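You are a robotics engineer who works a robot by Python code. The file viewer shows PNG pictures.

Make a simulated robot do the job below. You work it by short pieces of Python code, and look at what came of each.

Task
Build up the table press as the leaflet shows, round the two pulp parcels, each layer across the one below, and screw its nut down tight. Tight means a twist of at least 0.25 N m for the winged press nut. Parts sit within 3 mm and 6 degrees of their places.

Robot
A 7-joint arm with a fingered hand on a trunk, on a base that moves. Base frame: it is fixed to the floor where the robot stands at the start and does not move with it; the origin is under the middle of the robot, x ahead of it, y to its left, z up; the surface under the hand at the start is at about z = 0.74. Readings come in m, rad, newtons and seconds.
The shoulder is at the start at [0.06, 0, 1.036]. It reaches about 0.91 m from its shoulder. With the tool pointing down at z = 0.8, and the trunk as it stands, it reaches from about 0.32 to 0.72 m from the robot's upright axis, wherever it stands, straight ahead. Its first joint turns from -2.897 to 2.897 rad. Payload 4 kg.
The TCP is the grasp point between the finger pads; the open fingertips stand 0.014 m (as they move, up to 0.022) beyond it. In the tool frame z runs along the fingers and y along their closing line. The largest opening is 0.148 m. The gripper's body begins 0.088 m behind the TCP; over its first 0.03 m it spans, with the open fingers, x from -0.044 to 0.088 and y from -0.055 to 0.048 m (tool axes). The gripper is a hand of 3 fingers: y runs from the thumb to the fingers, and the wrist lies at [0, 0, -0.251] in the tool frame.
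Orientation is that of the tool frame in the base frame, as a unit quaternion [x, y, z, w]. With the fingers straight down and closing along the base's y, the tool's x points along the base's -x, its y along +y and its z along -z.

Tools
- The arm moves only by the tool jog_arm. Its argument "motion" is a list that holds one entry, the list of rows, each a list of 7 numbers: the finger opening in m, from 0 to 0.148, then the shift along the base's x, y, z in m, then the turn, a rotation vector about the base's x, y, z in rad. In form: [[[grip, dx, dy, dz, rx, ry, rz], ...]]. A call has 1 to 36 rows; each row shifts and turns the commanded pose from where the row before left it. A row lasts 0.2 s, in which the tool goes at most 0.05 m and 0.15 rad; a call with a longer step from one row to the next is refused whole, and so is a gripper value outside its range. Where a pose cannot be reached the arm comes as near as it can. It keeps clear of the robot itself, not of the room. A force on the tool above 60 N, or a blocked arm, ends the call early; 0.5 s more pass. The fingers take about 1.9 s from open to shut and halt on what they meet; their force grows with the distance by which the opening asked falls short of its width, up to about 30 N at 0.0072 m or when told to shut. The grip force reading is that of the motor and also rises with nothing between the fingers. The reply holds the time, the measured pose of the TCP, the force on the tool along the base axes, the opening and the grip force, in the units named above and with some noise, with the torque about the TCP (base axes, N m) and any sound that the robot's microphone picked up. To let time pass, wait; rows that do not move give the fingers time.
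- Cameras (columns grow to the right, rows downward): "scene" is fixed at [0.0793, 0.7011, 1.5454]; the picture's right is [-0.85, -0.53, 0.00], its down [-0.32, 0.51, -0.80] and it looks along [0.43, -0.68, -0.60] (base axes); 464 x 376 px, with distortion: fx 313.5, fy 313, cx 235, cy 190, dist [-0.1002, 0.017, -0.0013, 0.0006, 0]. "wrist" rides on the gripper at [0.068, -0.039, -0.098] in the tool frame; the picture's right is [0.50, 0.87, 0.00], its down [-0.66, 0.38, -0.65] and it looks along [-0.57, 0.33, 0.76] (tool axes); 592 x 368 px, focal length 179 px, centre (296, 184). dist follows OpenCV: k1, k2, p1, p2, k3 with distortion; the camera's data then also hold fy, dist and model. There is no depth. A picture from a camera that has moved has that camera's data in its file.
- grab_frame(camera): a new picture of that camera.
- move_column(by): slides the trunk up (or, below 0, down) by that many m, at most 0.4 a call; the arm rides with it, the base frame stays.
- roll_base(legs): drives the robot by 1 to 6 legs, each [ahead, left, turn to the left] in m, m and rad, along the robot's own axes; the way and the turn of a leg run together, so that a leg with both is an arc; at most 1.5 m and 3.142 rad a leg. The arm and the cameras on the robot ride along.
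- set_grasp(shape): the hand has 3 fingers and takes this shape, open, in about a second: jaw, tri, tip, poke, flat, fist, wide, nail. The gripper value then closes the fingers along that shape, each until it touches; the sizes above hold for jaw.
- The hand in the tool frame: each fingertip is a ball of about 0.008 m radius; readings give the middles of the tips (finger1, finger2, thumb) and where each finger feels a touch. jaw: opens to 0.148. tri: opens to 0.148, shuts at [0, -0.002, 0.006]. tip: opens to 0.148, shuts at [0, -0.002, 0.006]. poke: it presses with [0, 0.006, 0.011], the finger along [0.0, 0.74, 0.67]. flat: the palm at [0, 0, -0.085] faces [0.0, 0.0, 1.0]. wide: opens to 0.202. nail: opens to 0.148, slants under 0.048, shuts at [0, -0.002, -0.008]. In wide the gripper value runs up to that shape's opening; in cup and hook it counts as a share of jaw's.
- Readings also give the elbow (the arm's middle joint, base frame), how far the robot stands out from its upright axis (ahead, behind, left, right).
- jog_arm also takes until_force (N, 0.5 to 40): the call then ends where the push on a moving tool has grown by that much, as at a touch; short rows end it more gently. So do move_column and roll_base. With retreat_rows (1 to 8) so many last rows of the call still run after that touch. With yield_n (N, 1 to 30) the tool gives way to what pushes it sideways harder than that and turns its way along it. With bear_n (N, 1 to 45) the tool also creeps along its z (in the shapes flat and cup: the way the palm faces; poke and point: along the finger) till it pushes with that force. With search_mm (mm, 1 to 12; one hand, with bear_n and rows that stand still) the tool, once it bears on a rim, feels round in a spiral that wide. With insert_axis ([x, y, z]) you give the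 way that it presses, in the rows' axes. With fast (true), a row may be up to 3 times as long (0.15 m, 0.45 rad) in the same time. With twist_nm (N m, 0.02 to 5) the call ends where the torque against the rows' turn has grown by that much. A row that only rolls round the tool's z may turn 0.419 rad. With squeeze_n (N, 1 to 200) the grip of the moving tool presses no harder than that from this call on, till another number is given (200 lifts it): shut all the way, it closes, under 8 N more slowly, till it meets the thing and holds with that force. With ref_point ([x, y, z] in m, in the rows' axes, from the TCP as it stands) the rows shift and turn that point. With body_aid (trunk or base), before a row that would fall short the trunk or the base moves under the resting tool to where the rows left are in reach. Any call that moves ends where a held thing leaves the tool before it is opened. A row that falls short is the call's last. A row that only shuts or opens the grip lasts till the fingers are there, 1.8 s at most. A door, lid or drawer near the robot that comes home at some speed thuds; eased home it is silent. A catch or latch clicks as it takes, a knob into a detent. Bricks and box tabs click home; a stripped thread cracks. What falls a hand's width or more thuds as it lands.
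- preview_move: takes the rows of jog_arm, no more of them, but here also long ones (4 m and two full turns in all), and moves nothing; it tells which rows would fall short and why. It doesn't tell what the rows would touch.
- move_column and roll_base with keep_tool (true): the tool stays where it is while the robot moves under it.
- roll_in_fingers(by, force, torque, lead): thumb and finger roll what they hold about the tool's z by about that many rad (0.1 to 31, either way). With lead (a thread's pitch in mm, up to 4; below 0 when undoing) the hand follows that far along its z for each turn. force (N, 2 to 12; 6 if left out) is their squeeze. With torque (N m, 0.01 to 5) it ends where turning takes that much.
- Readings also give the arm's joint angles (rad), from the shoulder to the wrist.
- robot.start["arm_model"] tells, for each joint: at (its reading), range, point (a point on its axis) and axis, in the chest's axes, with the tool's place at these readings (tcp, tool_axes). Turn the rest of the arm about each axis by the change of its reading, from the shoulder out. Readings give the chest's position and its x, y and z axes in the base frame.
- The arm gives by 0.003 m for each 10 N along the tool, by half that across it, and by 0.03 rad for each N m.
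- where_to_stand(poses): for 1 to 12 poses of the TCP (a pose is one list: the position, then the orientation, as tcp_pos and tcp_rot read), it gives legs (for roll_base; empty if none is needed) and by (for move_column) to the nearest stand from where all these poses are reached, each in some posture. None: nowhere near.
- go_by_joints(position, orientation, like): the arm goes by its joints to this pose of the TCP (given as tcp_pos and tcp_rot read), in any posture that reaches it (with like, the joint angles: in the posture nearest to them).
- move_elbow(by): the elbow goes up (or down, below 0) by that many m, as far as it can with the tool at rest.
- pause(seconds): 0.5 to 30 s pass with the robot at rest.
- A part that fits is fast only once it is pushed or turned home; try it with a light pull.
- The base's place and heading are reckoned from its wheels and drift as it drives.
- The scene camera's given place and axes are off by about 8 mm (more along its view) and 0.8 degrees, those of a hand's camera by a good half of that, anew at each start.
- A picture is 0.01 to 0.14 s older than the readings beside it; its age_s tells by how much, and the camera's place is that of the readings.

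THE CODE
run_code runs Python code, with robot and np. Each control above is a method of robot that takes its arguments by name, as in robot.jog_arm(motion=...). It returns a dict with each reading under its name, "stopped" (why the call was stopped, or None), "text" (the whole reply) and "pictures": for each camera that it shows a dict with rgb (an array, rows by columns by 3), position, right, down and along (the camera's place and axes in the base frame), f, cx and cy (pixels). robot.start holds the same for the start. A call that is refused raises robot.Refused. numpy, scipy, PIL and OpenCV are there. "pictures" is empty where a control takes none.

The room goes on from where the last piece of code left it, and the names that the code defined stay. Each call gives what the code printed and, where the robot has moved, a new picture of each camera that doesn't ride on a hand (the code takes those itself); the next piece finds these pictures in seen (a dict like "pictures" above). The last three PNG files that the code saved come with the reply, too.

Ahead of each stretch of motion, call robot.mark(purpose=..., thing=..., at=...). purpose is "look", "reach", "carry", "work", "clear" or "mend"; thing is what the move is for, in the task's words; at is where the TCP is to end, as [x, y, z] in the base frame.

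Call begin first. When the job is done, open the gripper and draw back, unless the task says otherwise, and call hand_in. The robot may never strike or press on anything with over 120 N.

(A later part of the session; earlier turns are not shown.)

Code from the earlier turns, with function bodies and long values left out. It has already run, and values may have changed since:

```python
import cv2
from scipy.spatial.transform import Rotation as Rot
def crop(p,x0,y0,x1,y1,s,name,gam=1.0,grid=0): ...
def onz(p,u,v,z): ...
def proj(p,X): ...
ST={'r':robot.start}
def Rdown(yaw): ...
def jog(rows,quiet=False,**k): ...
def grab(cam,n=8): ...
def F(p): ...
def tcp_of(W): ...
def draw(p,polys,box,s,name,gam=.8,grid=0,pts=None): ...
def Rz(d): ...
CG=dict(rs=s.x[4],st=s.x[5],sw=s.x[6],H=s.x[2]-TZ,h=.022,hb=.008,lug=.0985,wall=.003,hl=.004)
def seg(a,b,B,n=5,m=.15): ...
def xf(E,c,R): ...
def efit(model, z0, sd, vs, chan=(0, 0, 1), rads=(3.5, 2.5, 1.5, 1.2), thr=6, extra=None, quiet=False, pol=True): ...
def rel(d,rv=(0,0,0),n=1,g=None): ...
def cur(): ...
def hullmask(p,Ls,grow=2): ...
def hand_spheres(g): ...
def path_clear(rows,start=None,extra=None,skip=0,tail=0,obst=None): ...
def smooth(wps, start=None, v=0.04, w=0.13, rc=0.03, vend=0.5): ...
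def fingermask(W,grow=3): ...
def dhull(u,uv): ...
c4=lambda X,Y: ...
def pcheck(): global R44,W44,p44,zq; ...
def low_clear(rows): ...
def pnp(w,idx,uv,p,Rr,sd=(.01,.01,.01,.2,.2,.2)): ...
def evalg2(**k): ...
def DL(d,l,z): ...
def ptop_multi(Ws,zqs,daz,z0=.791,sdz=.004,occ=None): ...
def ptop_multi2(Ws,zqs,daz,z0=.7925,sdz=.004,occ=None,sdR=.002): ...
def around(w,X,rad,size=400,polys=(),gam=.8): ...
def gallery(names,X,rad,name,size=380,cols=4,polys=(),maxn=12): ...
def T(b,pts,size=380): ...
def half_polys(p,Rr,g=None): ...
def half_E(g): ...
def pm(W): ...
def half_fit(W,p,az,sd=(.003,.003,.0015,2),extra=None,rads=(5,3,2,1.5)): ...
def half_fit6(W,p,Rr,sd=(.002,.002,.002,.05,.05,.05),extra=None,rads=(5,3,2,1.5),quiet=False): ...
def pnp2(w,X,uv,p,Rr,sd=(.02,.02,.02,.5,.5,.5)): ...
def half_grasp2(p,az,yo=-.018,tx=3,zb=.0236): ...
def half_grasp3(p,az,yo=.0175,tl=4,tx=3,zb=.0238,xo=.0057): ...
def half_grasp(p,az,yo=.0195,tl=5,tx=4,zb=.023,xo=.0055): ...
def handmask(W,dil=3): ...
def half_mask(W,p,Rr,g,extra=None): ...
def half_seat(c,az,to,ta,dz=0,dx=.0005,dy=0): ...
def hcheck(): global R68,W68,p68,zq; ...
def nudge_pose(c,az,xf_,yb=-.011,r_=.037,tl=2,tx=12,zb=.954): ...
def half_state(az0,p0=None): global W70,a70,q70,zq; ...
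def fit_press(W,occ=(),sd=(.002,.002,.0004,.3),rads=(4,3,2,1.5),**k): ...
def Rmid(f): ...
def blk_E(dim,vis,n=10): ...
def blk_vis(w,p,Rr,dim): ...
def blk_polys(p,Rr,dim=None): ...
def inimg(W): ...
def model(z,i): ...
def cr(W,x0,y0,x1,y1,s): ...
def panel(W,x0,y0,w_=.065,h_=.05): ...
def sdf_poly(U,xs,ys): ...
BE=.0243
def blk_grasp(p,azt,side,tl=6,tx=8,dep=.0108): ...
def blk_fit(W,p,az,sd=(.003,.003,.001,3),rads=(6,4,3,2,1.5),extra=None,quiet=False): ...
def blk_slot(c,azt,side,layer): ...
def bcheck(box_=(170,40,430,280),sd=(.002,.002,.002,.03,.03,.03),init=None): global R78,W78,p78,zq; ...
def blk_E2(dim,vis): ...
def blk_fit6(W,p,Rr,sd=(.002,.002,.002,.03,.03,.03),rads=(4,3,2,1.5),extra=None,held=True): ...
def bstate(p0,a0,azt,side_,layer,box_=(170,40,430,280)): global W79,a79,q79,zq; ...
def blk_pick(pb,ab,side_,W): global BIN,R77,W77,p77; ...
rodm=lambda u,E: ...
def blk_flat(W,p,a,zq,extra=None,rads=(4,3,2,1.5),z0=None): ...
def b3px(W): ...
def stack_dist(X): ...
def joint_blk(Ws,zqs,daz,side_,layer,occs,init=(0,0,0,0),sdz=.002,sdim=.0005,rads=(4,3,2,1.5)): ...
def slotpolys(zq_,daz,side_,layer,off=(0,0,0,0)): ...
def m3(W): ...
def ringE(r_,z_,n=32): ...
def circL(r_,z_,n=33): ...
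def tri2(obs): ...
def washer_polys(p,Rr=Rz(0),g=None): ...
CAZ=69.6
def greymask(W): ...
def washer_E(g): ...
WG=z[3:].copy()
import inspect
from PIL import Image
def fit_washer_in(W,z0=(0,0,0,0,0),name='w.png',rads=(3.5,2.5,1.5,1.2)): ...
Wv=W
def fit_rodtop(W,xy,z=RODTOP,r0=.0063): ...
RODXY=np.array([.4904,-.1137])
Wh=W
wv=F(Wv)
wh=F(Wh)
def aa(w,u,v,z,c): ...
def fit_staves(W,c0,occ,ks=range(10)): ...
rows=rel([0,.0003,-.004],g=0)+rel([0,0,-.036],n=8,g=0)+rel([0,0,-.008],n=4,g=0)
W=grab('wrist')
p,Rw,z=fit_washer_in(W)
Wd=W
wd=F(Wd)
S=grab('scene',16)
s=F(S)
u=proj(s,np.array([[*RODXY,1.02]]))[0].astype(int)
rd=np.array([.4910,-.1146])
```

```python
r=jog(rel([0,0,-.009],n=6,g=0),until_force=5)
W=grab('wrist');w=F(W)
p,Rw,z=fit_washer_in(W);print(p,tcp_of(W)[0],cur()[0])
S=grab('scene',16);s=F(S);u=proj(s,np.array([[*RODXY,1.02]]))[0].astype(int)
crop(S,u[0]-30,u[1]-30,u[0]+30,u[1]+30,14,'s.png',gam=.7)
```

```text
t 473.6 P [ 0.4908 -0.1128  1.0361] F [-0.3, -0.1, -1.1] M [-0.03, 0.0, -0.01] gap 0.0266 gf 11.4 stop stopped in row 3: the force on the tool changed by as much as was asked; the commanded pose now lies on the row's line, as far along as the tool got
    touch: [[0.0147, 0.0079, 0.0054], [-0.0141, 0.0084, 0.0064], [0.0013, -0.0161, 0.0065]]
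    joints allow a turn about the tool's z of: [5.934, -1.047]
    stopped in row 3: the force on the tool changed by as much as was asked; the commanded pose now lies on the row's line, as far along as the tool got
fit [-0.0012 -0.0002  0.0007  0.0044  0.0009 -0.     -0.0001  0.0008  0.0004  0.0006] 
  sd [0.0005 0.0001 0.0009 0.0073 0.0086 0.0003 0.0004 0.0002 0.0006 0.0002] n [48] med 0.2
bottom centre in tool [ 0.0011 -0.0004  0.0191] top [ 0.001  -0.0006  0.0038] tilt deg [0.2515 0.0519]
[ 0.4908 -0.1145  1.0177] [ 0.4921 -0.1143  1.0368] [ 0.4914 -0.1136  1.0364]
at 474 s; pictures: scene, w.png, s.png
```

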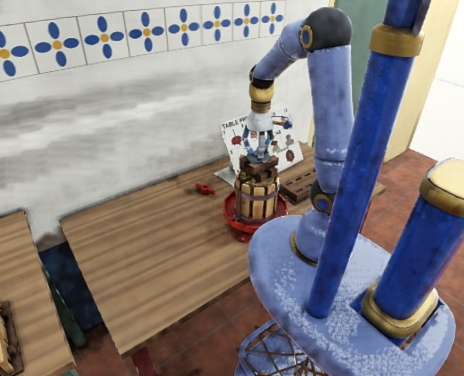

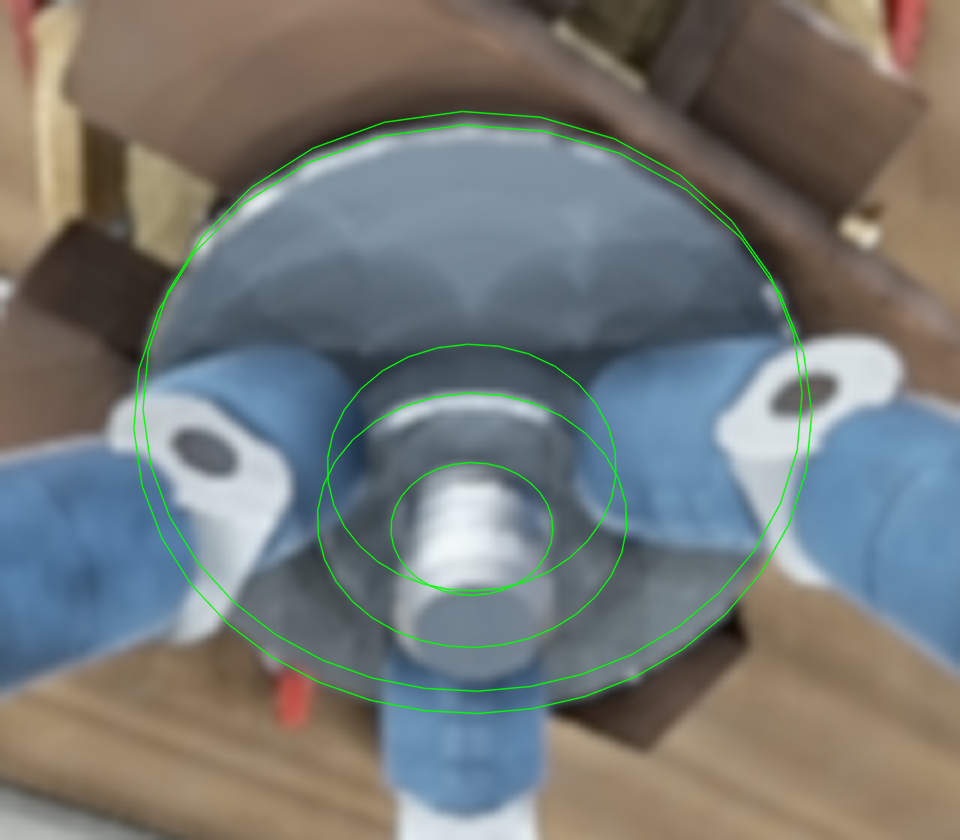

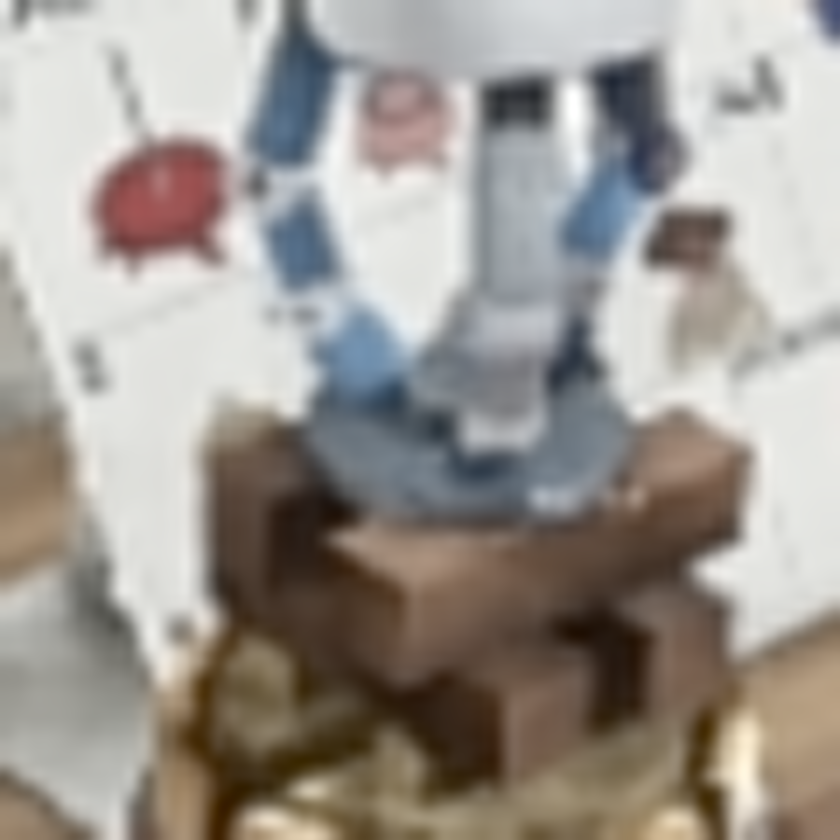

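```python
zr=np.array([.4910,-.1143,.7945,CAZ])
blk=slotpolys(zr,0,1,1,(-.002,.0015,0,0))+slotpolys(zr,0,-1,1,(-.001,.001,0,0))[1:2]
c=np.array([.4908,-.1143,0])
bx=(u[0]-26,u[1]-14,u[0]+22,u[1]+20)
a=draw(s,blk+[c+circL(.0397,1.022),c+circL(.0397,1.0173)],bx,22,'s2.png',gam=.7)
crop(s,*bx,22,'s.png',gam=.7)
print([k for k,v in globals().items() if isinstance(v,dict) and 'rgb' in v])
```

```text
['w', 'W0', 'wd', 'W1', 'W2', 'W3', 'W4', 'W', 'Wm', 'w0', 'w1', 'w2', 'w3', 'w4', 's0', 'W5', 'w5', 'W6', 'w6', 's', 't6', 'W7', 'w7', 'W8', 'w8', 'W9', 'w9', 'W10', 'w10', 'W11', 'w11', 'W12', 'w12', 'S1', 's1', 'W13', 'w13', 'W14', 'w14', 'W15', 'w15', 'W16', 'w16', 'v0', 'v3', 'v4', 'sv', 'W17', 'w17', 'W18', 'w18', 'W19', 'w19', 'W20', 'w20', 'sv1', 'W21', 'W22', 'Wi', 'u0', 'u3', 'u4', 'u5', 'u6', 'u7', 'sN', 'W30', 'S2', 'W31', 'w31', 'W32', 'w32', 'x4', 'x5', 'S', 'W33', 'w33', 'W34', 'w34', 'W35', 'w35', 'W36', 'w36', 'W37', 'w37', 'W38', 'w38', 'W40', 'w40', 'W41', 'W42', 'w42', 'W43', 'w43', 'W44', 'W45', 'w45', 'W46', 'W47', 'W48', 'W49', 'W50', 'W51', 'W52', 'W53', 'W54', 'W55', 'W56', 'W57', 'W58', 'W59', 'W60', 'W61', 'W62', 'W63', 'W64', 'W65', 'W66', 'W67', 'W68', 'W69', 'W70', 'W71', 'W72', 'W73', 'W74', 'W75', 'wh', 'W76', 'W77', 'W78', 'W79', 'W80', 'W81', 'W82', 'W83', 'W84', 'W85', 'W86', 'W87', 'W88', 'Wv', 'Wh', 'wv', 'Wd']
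at 474 s; pictures: s2.png, s.png
```

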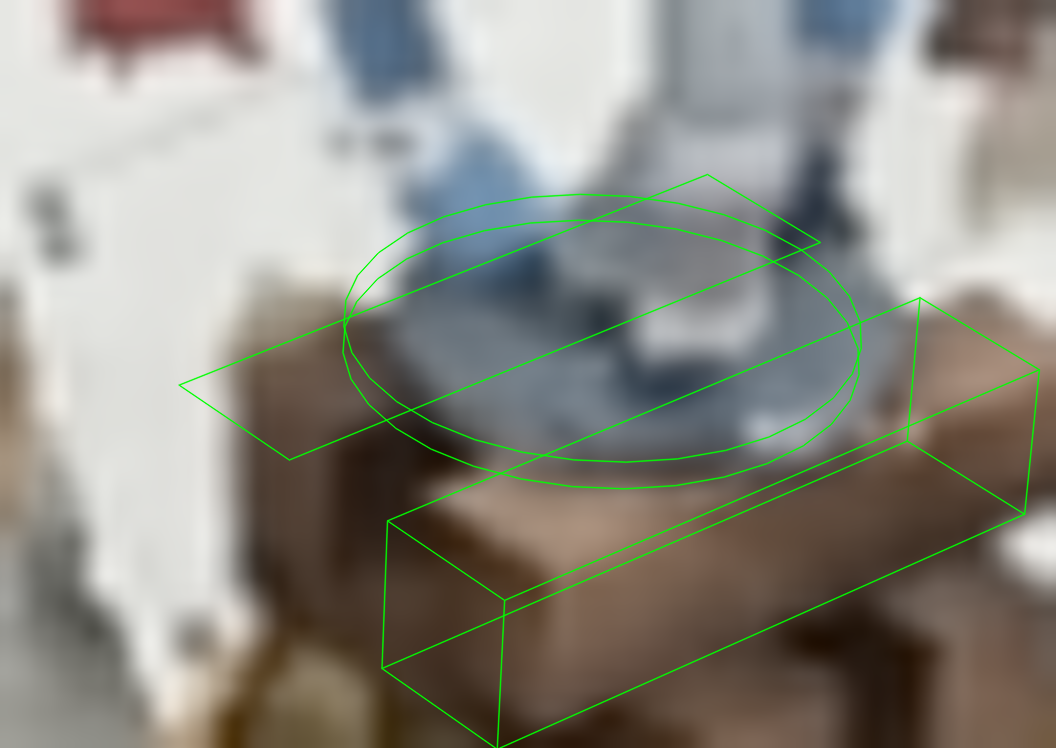

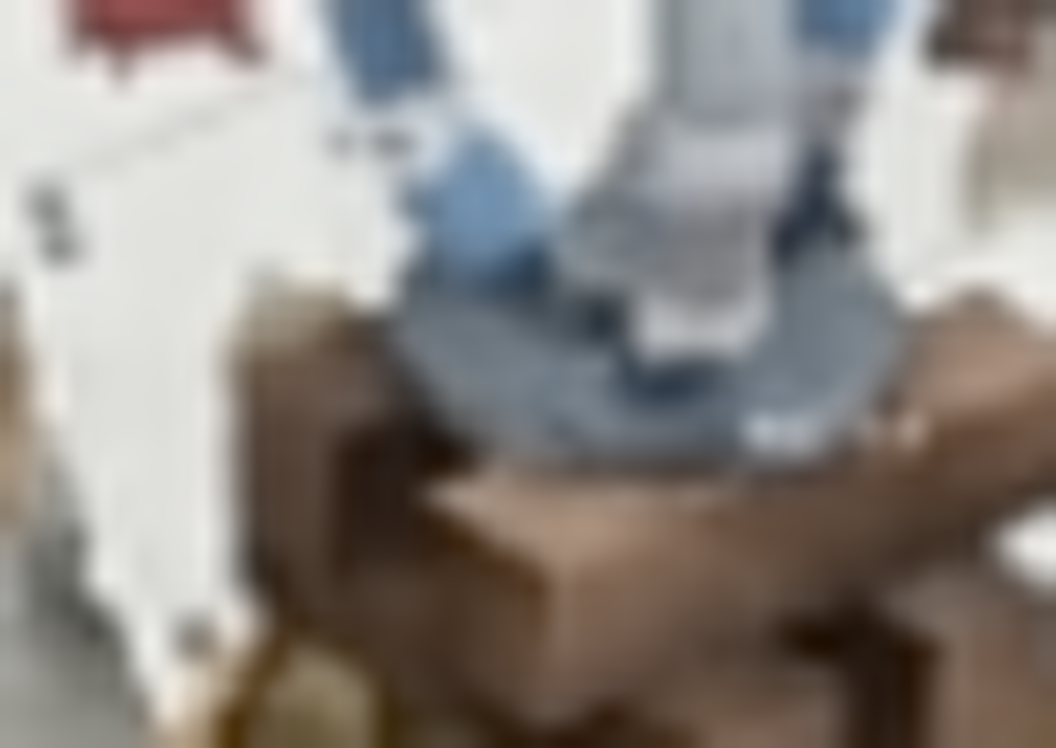

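```python
outs=[]
for nm in ['W80','W81','W82','W83','W84','W85','W86','W87','W88','W0','W1','W2','W3','W4','W5','W6','W7','W8','W9','W10','W11','W12']:
    Wx=globals()[nm];wx=F(Wx);X=np.array([[.4774,.1754,.747]]);dz=(X[0]-wx['position']);uu=proj(wx,X)[0]
    if dz@wx['along']>0 and 0<uu[0]<592 and 0<uu[1]<368: print(nm,uu.round(),'dist',round(np.linalg.norm(dz),3),'elev',round(np.degrees(np.arcsin(-dz[2]/np.linalg.norm(dz)))))
print(WG)
```

```text
W80 [105.  61.] dist 0.447 elev 53
W81 [83. 65.] dist 0.392 elev 52
W82 [82. 65.] dist 0.392 elev 52
W83 [169.  29.] dist 0.389 elev 66
W84 [168.  29.] dist 0.389 elev 66
W85 [104.  74.] dist 0.432 elev 60
W86 [122.  64.] dist 0.452 elev 64
W87 [226.   0.] dist 0.372 elev 77
W88 [298. 144.] dist 0.153 elev 62
W0 [357. 202.] dist 0.751 elev 41
W5 [226.  73.] dist 0.489 elev 70
W10 [389.  79.] dist 0.665 elev 54
W11 [423. 103.] dist 0.542 elev 44
W12 [454. 121.] dist 0.484 elev 36
[0.0397 0.0047 0.0164 0.0152 0.0084]
at 474 s; pictures: none, as the robot has not moved
```

```python
ims=[]
for Wx in (Wv,Wh,W):
    P_,R_=tcp_of(Wx);c_=P_+R_.apply([.001,-.0004,0]);c_[2]=0
    ims.append(draw(F(Wx),[c_+circL(.0397,P_[2]-.0146,200),c_+circL(.0397,P_[2]-.0193,200),c_+circL(.0397,P_[2]-.024,200)],(280,90,350,112),14,None,gam=.7))
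    ims.append(crop(Wx,280,90,350,112,14,None,gam=.7))
Image.fromarray(np.vstack(ims)).save('w.png')
```

```text
at 474 s; pictures: w.png
```

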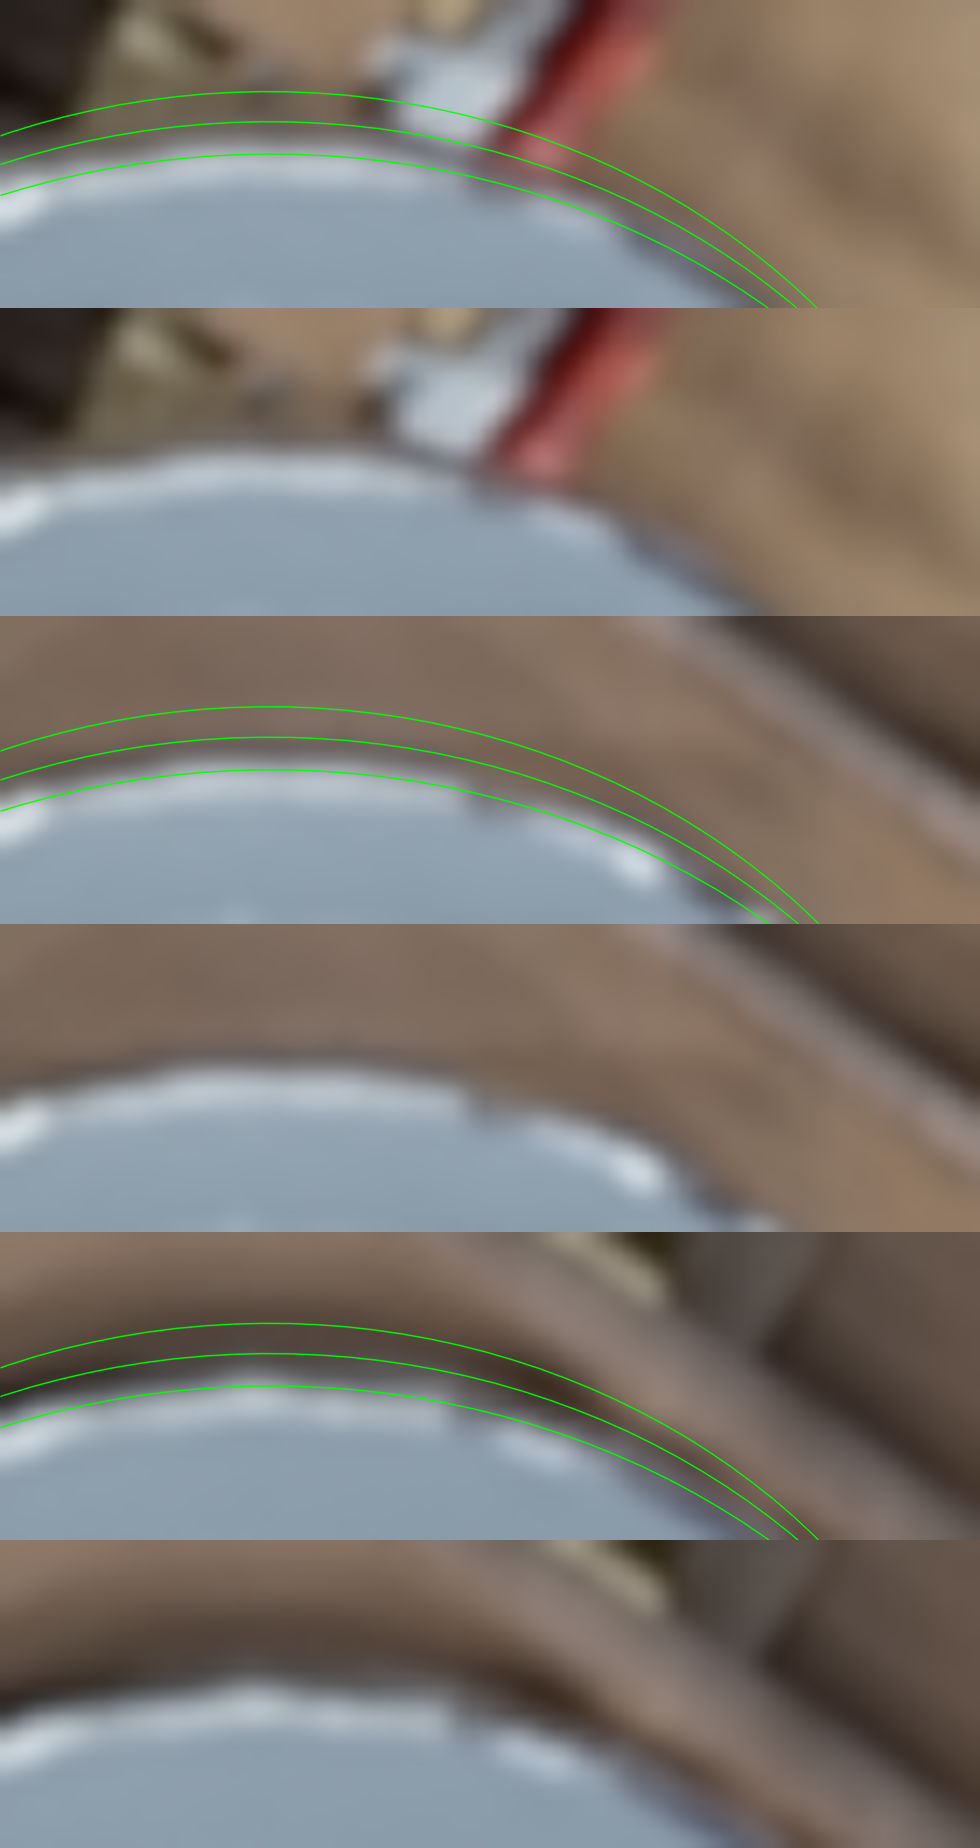

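```python
robot.mark(purpose="clear",thing="washer",at=[0.491,-0.114,1.037])
Wb=W
r=jog(rel([0,0,0],g=0),squeeze_n=3,quiet=True)
r=jog(rel([0,0,0.001],n=2,g=.05))
W=grab('wrist');w=F(W)
crop(W,220,80,380,220,6,'w.png')
S=grab('scene',16);s=F(S);crop(s,*bx,22,'s.png',gam=.7)
```

```text
t 475.9 P [ 0.492  -0.1137  1.0367] F [0.9, 1.0, 0.4] M [-0.01, -0.01, 0.01] gap 0.0508 gf 0.0 stop None
    joints allow a turn about the tool's z of: [5.934, -1.047]
at 476 s; pictures: scene, w.png, s.png
```

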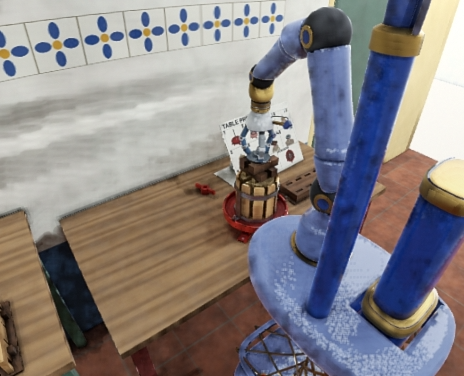

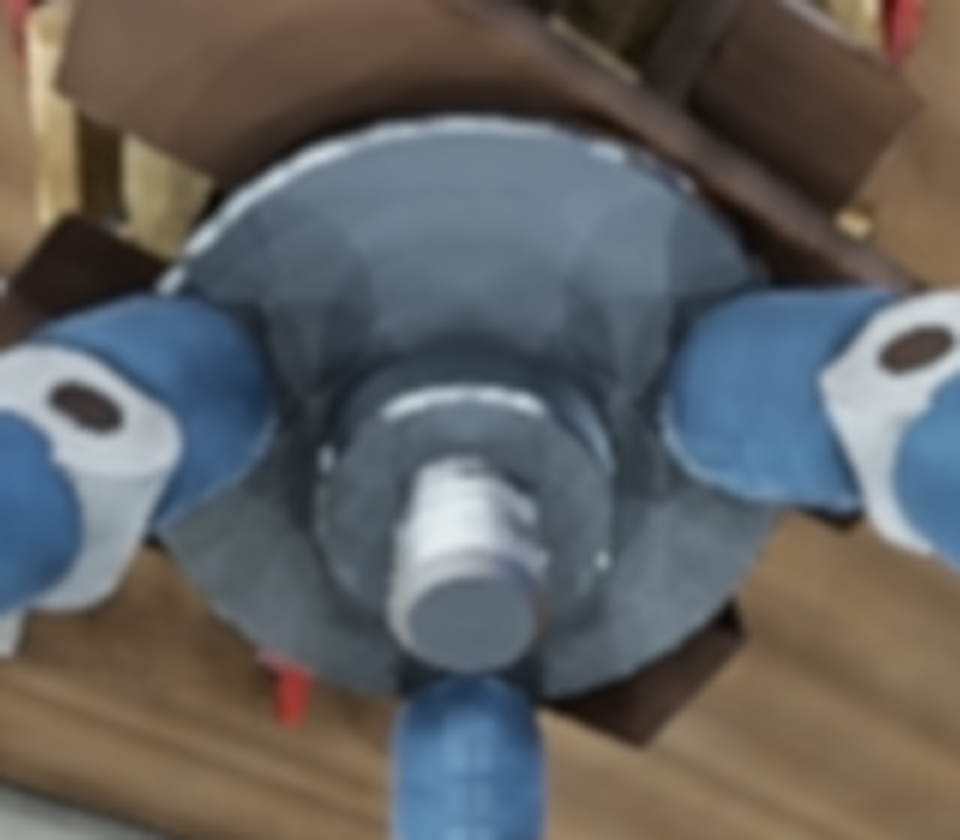

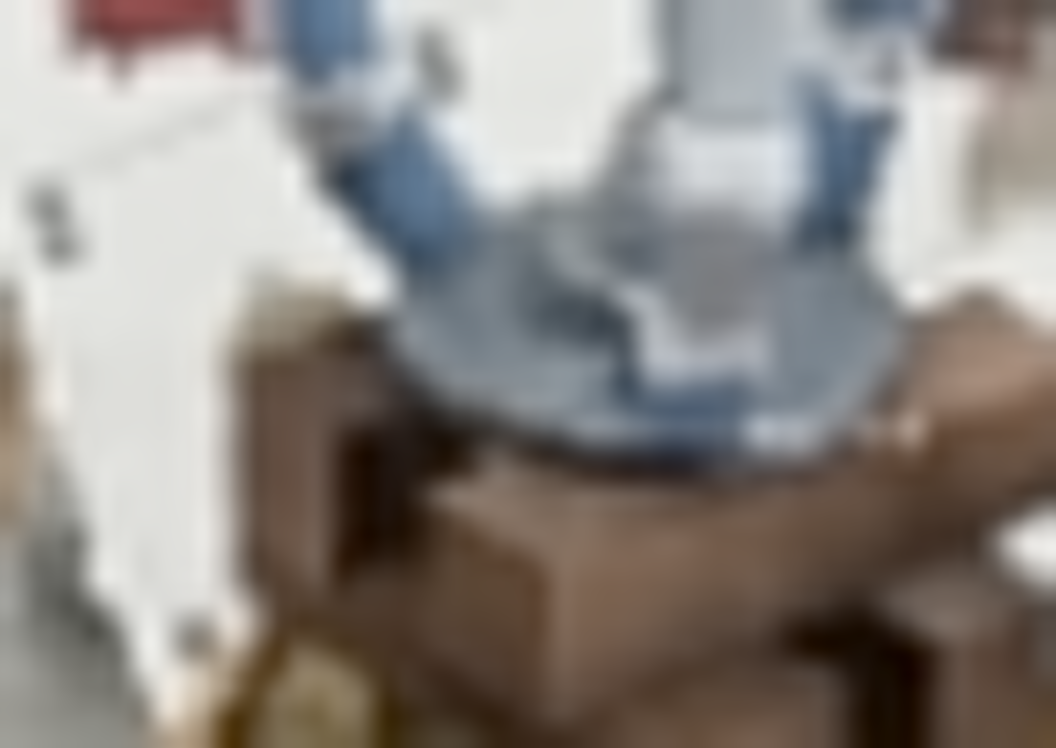

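```python
We=W
def bundle(Ws,wpolys,rodvis,c0=(.4908,-.1142),rads=(3,2,1.5,1.2),dims=(.1088,.027)):
    nW=len(Ws);ws=[F(x) for x in Ws]
    # params: 0-2 rod xyz,3 r,4-6 b3,7-9 b4,10 ztop,11-12 dims,13 az,14 stave z,15 rs,16 t, then 6 per view
    def parts(z):
        c=np.array([z[0],z[1],0]);az=z[13];out=[]
        for k,sd_ in ((4,1),(7,-1)):
            cc=c+Rz(az).apply([z[k],sd_*BE+z[k+1],z[10]]);Q=cc+Rz(az+z[k+2]).apply(np.array([[1,1,0],[1,-1,0],[-1,-1,0],[-1,1,0],[1,1,0]])*[z[11]/2,z[12]/2,0])
            out.append(np.vstack([seg(Q[j],Q[j+1],[0,0,0],9 if j%2==0 else 24,.12 if j%2==0 else .04) for j in range(4)]))
        out.append(xf(ringE(z[3],0,30),z[:3],Rz(0)));E=[]
        for k in range(10):
            Q=Rz(az+18+36*k).apply(np.array([[1,1,0],[1,-1,0],[-1,-1,0],[-1,1,0],[1,1,0]])*[.0027+z[16],.0144,0]+[CG['rs']+z[15],0,z[14]])+c
            for j in (0,2): E.append(seg(Q[j],Q[j+1],[0,0,0],5,.15))
        out.append(np.vstack(E));return out
    z0=np.r_[c0,1.051,.0067,-.0015,.0013,-.7,-.001,.0005,.5,1.0125,*dims,CAZ,.9403,0,0,np.zeros(6*nW)]
    sd=np.r_[.002,.002,.002,.0004,.003,.003,2,.003,.003,2,.003,.001,.0007,.7,.001,.0005,.0003,np.tile([.0007]*3+[.004]*3,nW)]
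    lab=np.concatenate([np.full(len(e),k) for k,e in enumerate(parts(z0))])
    def model(z,i):
        E=np.vstack(parts(z));d=z[17+6*i:23+6*i];Rr=Rot.from_rotvec(d[3:]);o=ws[i]['position']
        return xf(E,o+d[:3]-Rr.apply(o),Rr)
    zr_=np.array([*c0,.7945,CAZ]);blks=[slotpolys(zr_,0,1,1,(-.0015,.0013,0,0)),slotpolys(zr_,0,-1,1),slotpolys(zr_,-90,1,0),slotpolys(zr_,-90,-1,0)]
    vs=[]
    for i,Wx in enumerate(Ws):
        def m(u,E,Wx=Wx,i=i,fm=fingermask(Wx,2),hw=hullmask(ws[i],[wpolys[i]],3),hb=hullmask(ws[i],blks,2),hr=hullmask(ws[i],[[np.array([*c0,0])+circL(.009,z_) for z_ in(1.0,1.051)]],2)):
            ok=fm(u,E)&(u[:,1]>3);inw=hw[0].contains_points(u)
            ok&=np.where(lab==2,rodvis[i],~inw&~hr[0].contains_points(u))
            for h in hb: ok&=~((lab==3)&h.contains_points(u))
            return np.where(lab==2,rodvis[i],ok)
        vs.append((ws[i],m))
    z=efit(model,z0,sd,vs,chan=None,rads=rads,thr=3,quiet=True)
    print('rod',z[:4].round(4),'b3',(z[4:6]*1e3).round(2),round(z[6],1),'b4',(z[7:9]*1e3).round(2),round(z[9],1),'ztop,dims',z[10:13].round(4),'az',z[13].round(1),'staves',z[14:17].round(4),'n',[[int((f[0]&(lab==k)).sum()) for k in range(4)] for f in ST['fs']])
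    return z,model
def wp_of(Wx): 
    P_,R_=tcp_of(Wx);return washer_polys(P_+R_.apply([.001,-.0004,.0193]))
Ws=[Wv,Wh,Wd,We];wps=[wp_of(x) for x in Ws]
zb,model=bundle(Ws,wps,[True,False,True,True])
ims=[]
for i,Wx in enumerate(Ws):
    ok,qq,_=ST['fs'][i];x0=170 if i==0 else 200;a=crop(Wx,x0,0,x0+200,220,3,None,gam=.7);uu=proj(F(Wx),model(zb,i)[:,:3])
    for k in np.where(ok)[0]:
        cv2.circle(a,tuple(np.round((uu[k]-[x0-.5,-.5])*3).astype(int).tolist()),1,(0,255,0),-1)
    ims.append(a)
Image.fromarray(np.vstack([np.hstack(ims[:2]),np.hstack(ims[2:])])).save('w.png')
```

```text
rod [ 0.4908 -0.1132  1.0507  0.0065] b3 [-1.33  1.72] -1.0 b4 [-0.65  1.23] -0.4 ztop,dims [1.0132 0.1092 0.0273] az 70.1 staves [ 0.9409  0.0002 -0.0002] n [[55, 32, 28, 17], [37, 12, 0, 30], [24, 17, 28, 29], [24, 12, 29, 27]]
at 476 s; pictures: w.png
```

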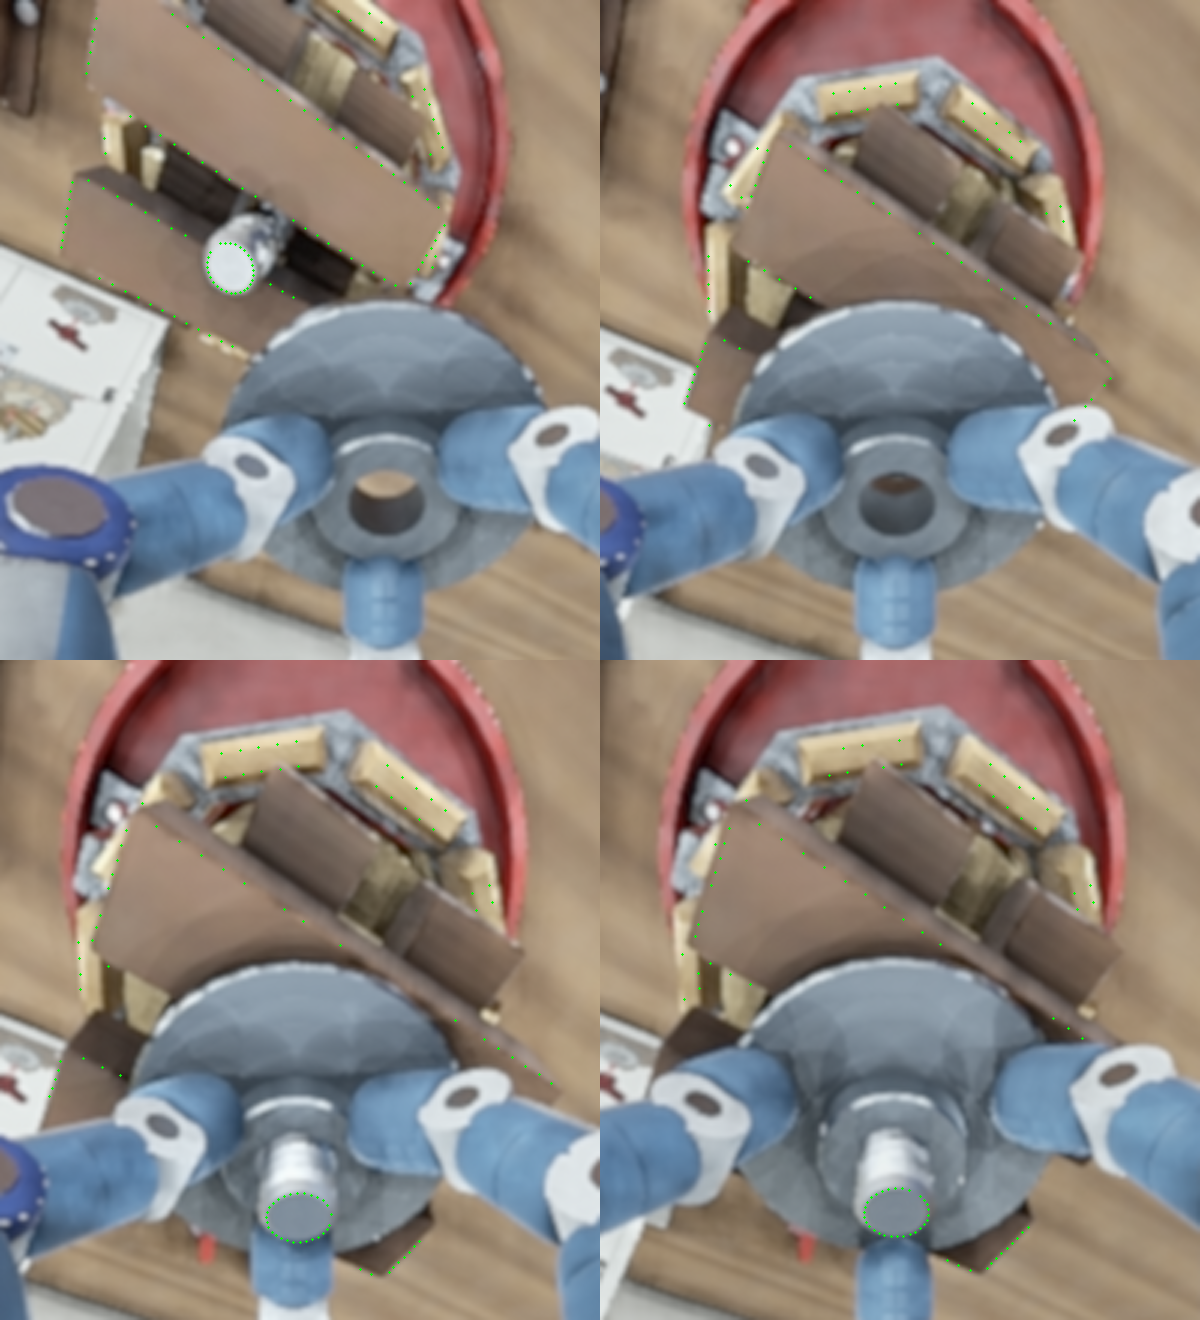

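```python
print(hand_spheres(.11)[:9].round(4)); print(hand_spheres(.03)[:9].round(4))
print(zb[17:].reshape(-1,6).round(4))
```

```text
[[ 0.0546  0.0315  0.006   0.0095]
 [ 0.055   0.0318 -0.006   0.01  ]
 [ 0.0555  0.032  -0.018   0.0105]
 [ 0.0555  0.032  -0.018   0.0105]
 [ 0.055   0.0317 -0.033   0.0118]
 [ 0.0545  0.0314 -0.048   0.013 ]
 [ 0.0545  0.0314 -0.048   0.013 ]
 [ 0.0446  0.0257 -0.067   0.0135]
 [ 0.0346  0.02   -0.086   0.014 ]]
[[ 0.0199  0.0115  0.006   0.0095]
 [ 0.0247  0.0142 -0.006   0.01  ]
 [ 0.0294  0.017  -0.018   0.0105]
 [ 0.0294  0.017  -0.018   0.0105]
 [ 0.0374  0.0216 -0.033   0.0118]
 [ 0.0454  0.0262 -0.048   0.013 ]
 [ 0.0454  0.0262 -0.048   0.013 ]
 [ 0.04    0.0231 -0.067   0.0135]
 [ 0.0346  0.02   -0.086   0.014 ]]
[[-0.0001  0.0019 -0.0001 -0.0148 -0.0002 -0.0003]
 [-0.0015  0.0029  0.002  -0.0232 -0.0099  0.0011]
 [ 0.      0.      0.0005 -0.0164 -0.      0.0023]
 [ 0.0012 -0.0004 -0.0003 -0.007   0.0057 -0.0026]]
at 476 s; pictures: none, as the robot has not moved
```

```python
src=inspect.getsource(bundle)
src2=src.replace("def bundle(","def bundle2(").replace("for h in hb: ok&=~((lab==3)&h.contains_points(u))","ok&=lab!=3").replace("thr=3,quiet=True)","thr=3,quiet=True,extra=lambda z:np.repeat((z[17:]/sd[17:])/4,16))")
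exec(src2)
zb,model=bundle2(Ws,wps,[True,False,True,True]);print(zb[17:].reshape(-1,6).round(4))
zb_,_=bundle2(Ws[:1],wps[:1],[True]);zb_,_=bundle2(Ws[2:],wps[2:],[True,True])
```

```text
rod [ 0.4912 -0.114   1.0506  0.0064] b3 [-2.15  1.68] -0.4 b4 [-1.18  0.96] 0.5 ztop,dims [1.013  0.1095 0.0274] az 69.6 staves [ 0.9403 -0.     -0.    ] n [[57, 31, 28, 0], [39, 13, 0, 0], [24, 17, 27, 0], [23, 12, 29, 0]]
[[-0.0002  0.0001 -0.     -0.0002  0.0004 -0.0019]
 [-0.0001  0.0002  0.0006  0.0011 -0.0002  0.0012]
 [-0.     -0.0001  0.0002 -0.0042  0.0012  0.0026]
 [ 0.0005 -0.0003 -0.001   0.0029  0.0005 -0.0023]]
rod [ 0.4906 -0.1138  1.051   0.0067] b3 [-2.38  1.44] -0.6 b4 [-0.91  1.25] 0.3 ztop,dims [1.0145 0.1091 0.0271] az 69.6 staves [ 0.9403 -0.      0.    ] n [[56, 30, 28, 0]]
rod [ 0.4907 -0.1144  1.0509  0.0063] b3 [-1.15  1.74] -0.1 b4 [-1.39  0.72] 0.5 ztop,dims [1.0134 0.1091 0.0266] az 69.6 staves [0.9403 0.     0.    ] n [[27, 17, 29, 0], [27, 14, 29, 0]]
at 476 s; pictures: none, as the robot has not moved
```

```python
ROD=np.array([.4912,-.1140,0])
def AC(a,c,z): return ROD+Rz(CAZ).apply([a,c,z])
Rn=Rdown(-30);th=np.array([0,-.082,.006])
Pn=AC(-.0695,.038,1.006)-Rn.apply(th);print(Pn,[ (Rz(CAZ).inv().apply(Pn+Rn.apply(t)-ROD)).round(4) for t in([.071,.041,.006],[-.071,.041,.006],th)])
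robot.mark(purpose="mend",thing="near upper block",at=list(map(float,Pn)))
P0,R0=cur()
rows=smooth([(P0+(Pn-P0)*[.15,.15,0]+[0,0,.005],None,.07),([Pn[0],Pn[1],1.041],Rn,.148)],v=.006,w=.06)+rel([0,0,0],g=.148)
print(len(rows))
def obst(X):
    L=Rz(CAZ).inv().apply(X-ROD);r_=np.hypot(L[:,0],L[:,1])
    cyl=lambda R_,zt:np.hypot(np.maximum(r_-R_,0),np.maximum(L[:,2]-zt,0))
    bx_=np.linalg.norm(np.maximum(np.c_[abs(L[:,0]+.0015)-.0555,abs(L[:,1]-.0013)-.0385,L[:,2]-1.013],0),axis=1)
    return np.min([cyl(.008,1.051),cyl(.017,1.033),cyl(.04,1.022),bx_],0)
rows2=rel([0,0,Pn[2]-1.041],n=3,g=.148)
print(path_clear(rows+rows2,obst=obst).round(4))
```

```text
[ 0.4724 -0.0949  1.012 ] [array([0.0636, 0.0875, 1.006 ]), array([ 0.0399, -0.0525,  1.006 ]), array([-0.0695,  0.038 ,  1.006 ])]
8
[0.0004 0.0014 0.0034 0.0046 0.0073 0.0064 0.0107 0.0096 0.0137 0.0133 0.0153 0.0147 0.0162 0.0158 0.0158 0.0158 0.0117 0.0081 0.0051 0.0033 0.003
 0.0017]
at 476 s; pictures: none, as the robot has not moved
```

```python
r=jog(rows[:-1]+rel([0,0,-.008],g=.148),quiet=True)
if not r['stopped']:
    r=jog(rel([0,0,Pn[2]-1.033],n=4,g=.148),until_force=4)
W=grab('wrist');w=F(W);Wn0=W
crop(W,100,0,500,260,3,'w.png',gam=.8,grid=20);print(r['fingertips'],cur()[0],Pn)
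```

```text
t 479.2 P [ 0.4727 -0.0931  1.0109] F [0.5, 0.0, -0.2] M [-0.01, 0.03, 0.0] gap 0.1482 gf 0.1 stop None
    joints allow a turn about the tool's z of: [5.76, -1.222]
[[0.0712, 0.0408, 0.0058], [-0.0707, 0.0413, 0.006], [0.0, -0.0818, 0.0058]] [ 0.4725 -0.0942  1.0117] [ 0.4724 -0.0949  1.012 ]
at 479 s; pictures: scene, w.png
```

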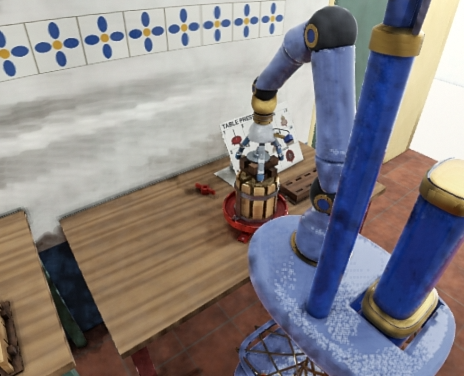

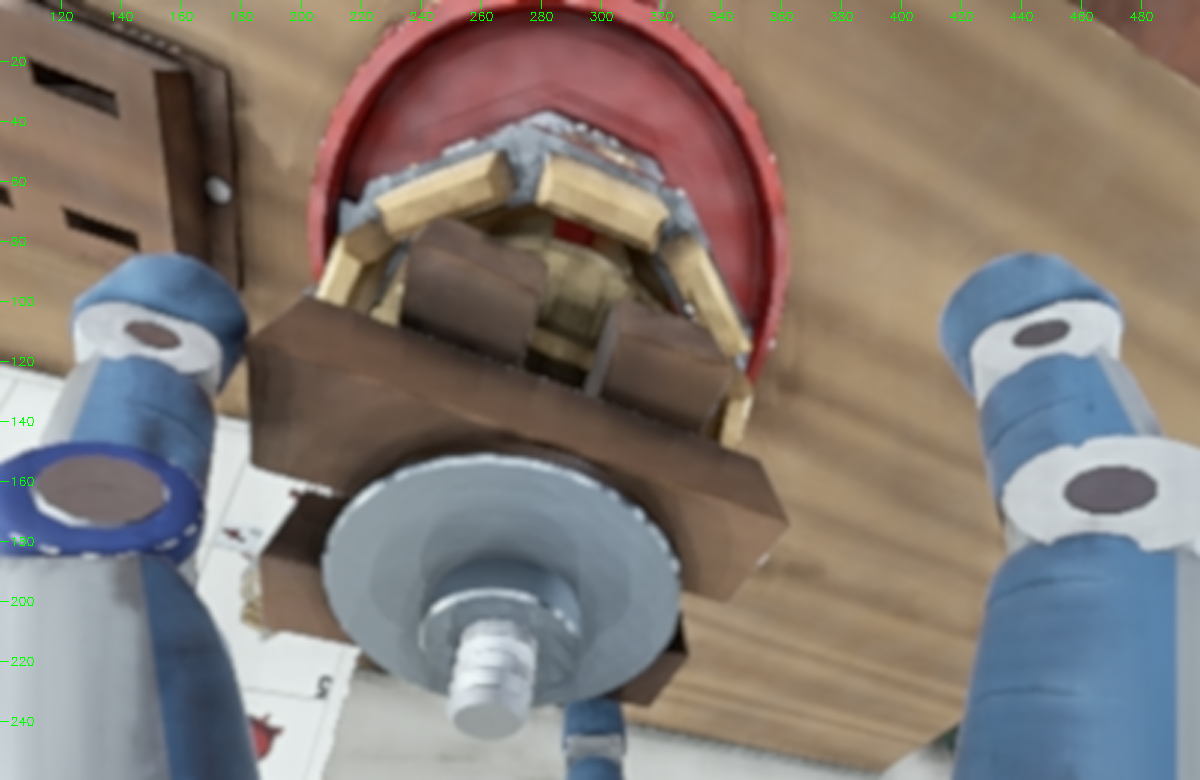

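```python
wpW=washer_polys([ROD[0],ROD[1],1.0165])
zb1,model=bundle2([Wv,Wd,We,Wn0],[wps[0],wps[2],wps[3],wpW],[True]*4,c0=ROD[:2]);print(zb1[17:].reshape(-1,6).round(4))
zb2,model2=bundle2([Wn0],[wpW],[True],c0=ROD[:2])
ok,qq,_=ST['fs'][0];a=crop(Wn0,160,90,380,260,6,None,gam=.7);uu=proj(w,model2(zb2,0)[:,:3])
for k in np.where(ok)[0]: cv2.circle(a,tuple(np.round((uu[k]-[159.5,89.5])*6).astype(int).tolist()),2,(0,255,0),-1)
Image.fromarray(a).save('w.png')
crop(Wn0,225,135,315,250,10,'w2.png',gam=1,grid=10)
```

```text
rod [ 0.4908 -0.1145  1.0509  0.0064] b3 [-1.22  1.62] -0.3 b4 [-1.41  1.13] 0.6 ztop,dims [1.0138 0.109  0.027 ] az 69.6 staves [ 0.9403 -0.      0.    ] n [[52, 30, 28, 0], [26, 17, 28, 0], [26, 14, 29, 0], [30, 24, 29, 0]]
[[-0.      0.0003  0.      0.0025 -0.0005 -0.0015]
 [ 0.0002  0.0004 -0.0001 -0.0009  0.0016  0.0007]
 [-0.     -0.     -0.0001 -0.0009  0.0002  0.0006]
 [-0.0002 -0.0012  0.0001  0.0004 -0.0006 -0.0009]]
rod [ 0.4916 -0.116   1.0504  0.0063] b3 [-0.52  1.57] -0.6 b4 [ 0.53 -1.04] 0.2 ztop,dims [1.0117 0.1085 0.0271] az 69.6 staves [ 0.9403 -0.      0.    ] n [[34, 16, 30, 0]]
at 479 s; pictures: w.png, w2.png
```

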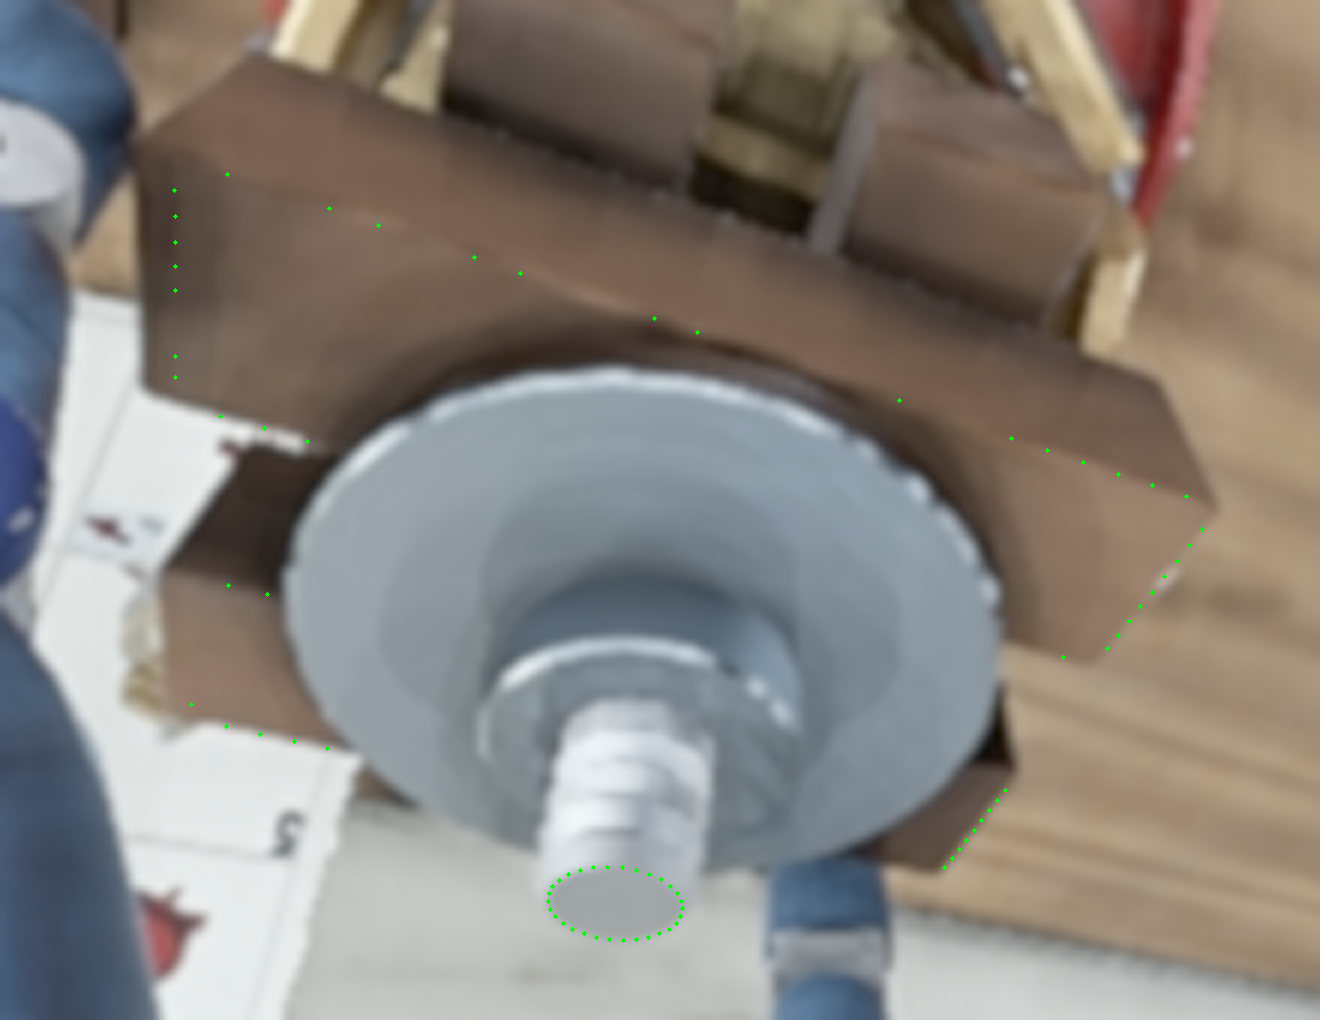

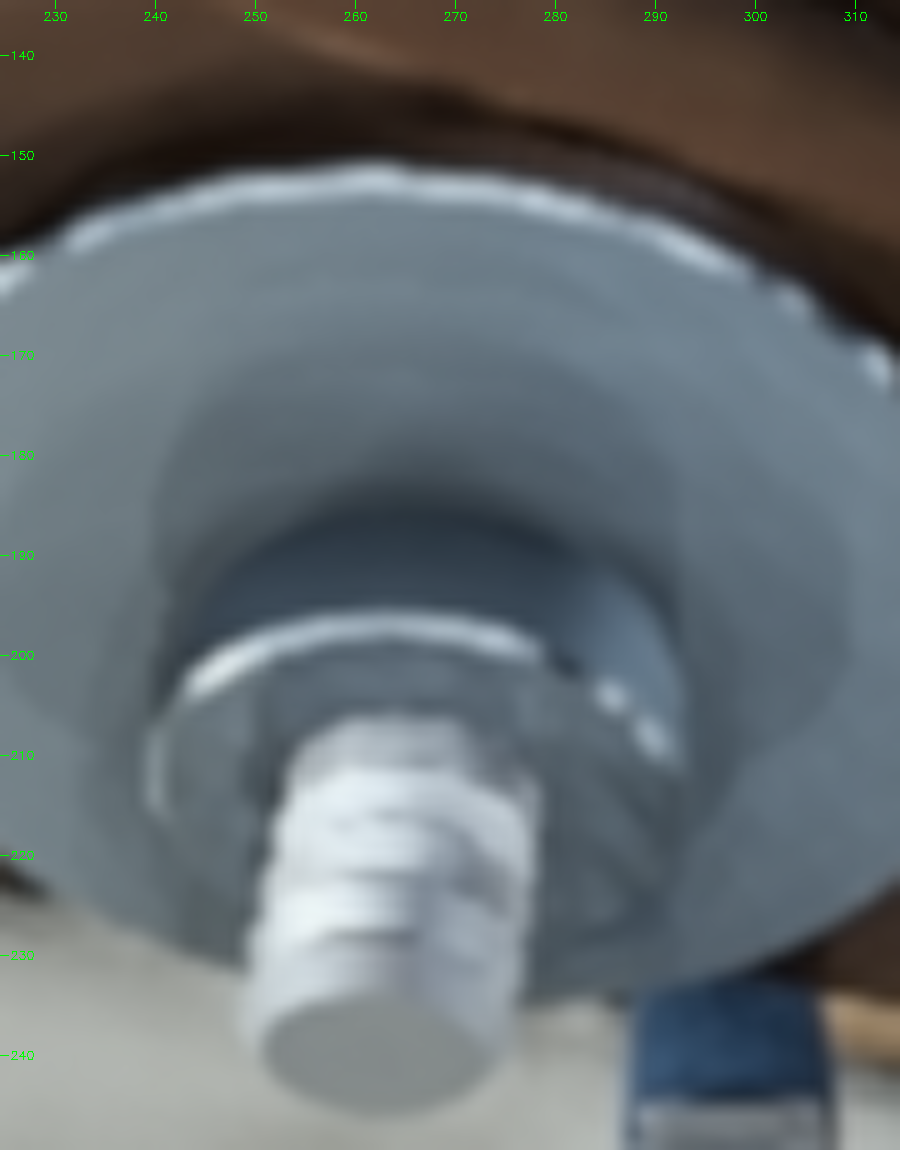

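```python
def wfit(W,c):
    w=F(W);fm=fingermask(W,1);hr=hullmask(w,[[np.array([c[0],c[1],0])+circL(.009,z_) for z_ in(1.03,1.051)]],2)[0]
    def model(z,i): return np.vstack([xf(ringE(z[3],z[2],60),[z[0],z[1],0],Rz(0)),xf(ringE(z[5],z[4],30),[z[0],z[1],0],Rz(0))])
    return efit(model,[c[0],c[1],1.0215,.0397,1.0325,.0168],[.002,.002,.001,.0003,.001,.0004],[(w,lambda u,E:fm(u,E)&~hr.contains_points(u))],chan=None,rads=(4,3,2,1.5),thr=4)
zw=wfit(Wn0,ROD)
for z_ in(1.0505,1.051):print('rod',onz(w,262.2,240,z_))
rc=zw[:2]
for z_ in (1.0125,1.0135):
    print(z_,'b3',[aa(w,*u,z_,rc).round(1) for u in[(182.3,113.5),(183.5,154.5),(362.5,174.5),(342.3,200)]],'b4',[aa(w,*u,z_,rc).round(1) for u in[(186.5,185),(187.5,208),(328.7,217.8),(316.3,235)]])
P_,R_=tcp_of(Wn0);print('thumb',Rz(CAZ).inv().apply(P_+R_.apply([0,-.082,.006])-[*rc,0]))
draw(w,[np.array([*rc,0])+circL(zw[3],zw[2],60),np.array([*rc,0])+circL(zw[5],zw[4]),np.array([*rc,0])+circL(.0064,1.0507)]+slotpolys(np.array([*rc,.7955,CAZ]),0,1,1)[1:2]+slotpolys(np.array([*rc,.7955,CAZ]),0,-1,1)[1:2],(160,90,380,260),6,'w.png',gam=.7)
```

```text
fit [ 0.4903 -0.1157  1.022   0.0398  1.0329  0.0171] 
  sd [0.0007 0.0002 0.0006 0.0003 0.0006 0.0002] n [69] med 0.12
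rod [ 0.4912 -0.116   1.0505]
rod [ 0.4904 -0.1158  1.051 ]
1.0125 b3 [array([-57.3,  39. ]), array([-57.5,  12.7]), array([53.4, 37.6]), array([53.3, 11.6])] b4 [array([-56.3, -13.1]), array([-56.1, -38.7]), array([ 53.5, -10.9]), array([ 54.4, -37.3])]
1.0135 b3 [array([-56.8,  39.6]), array([-57. ,  13.5]), array([52.7, 38.2]), array([52.5, 12.5])] b4 [array([-55.9, -12. ]), array([-55.7, -37.3]), array([52.8, -9.8]), array([ 53.7, -36. ])]
thumb [-0.0681  0.0372  1.0065]
at 479 s; pictures: w.png
```

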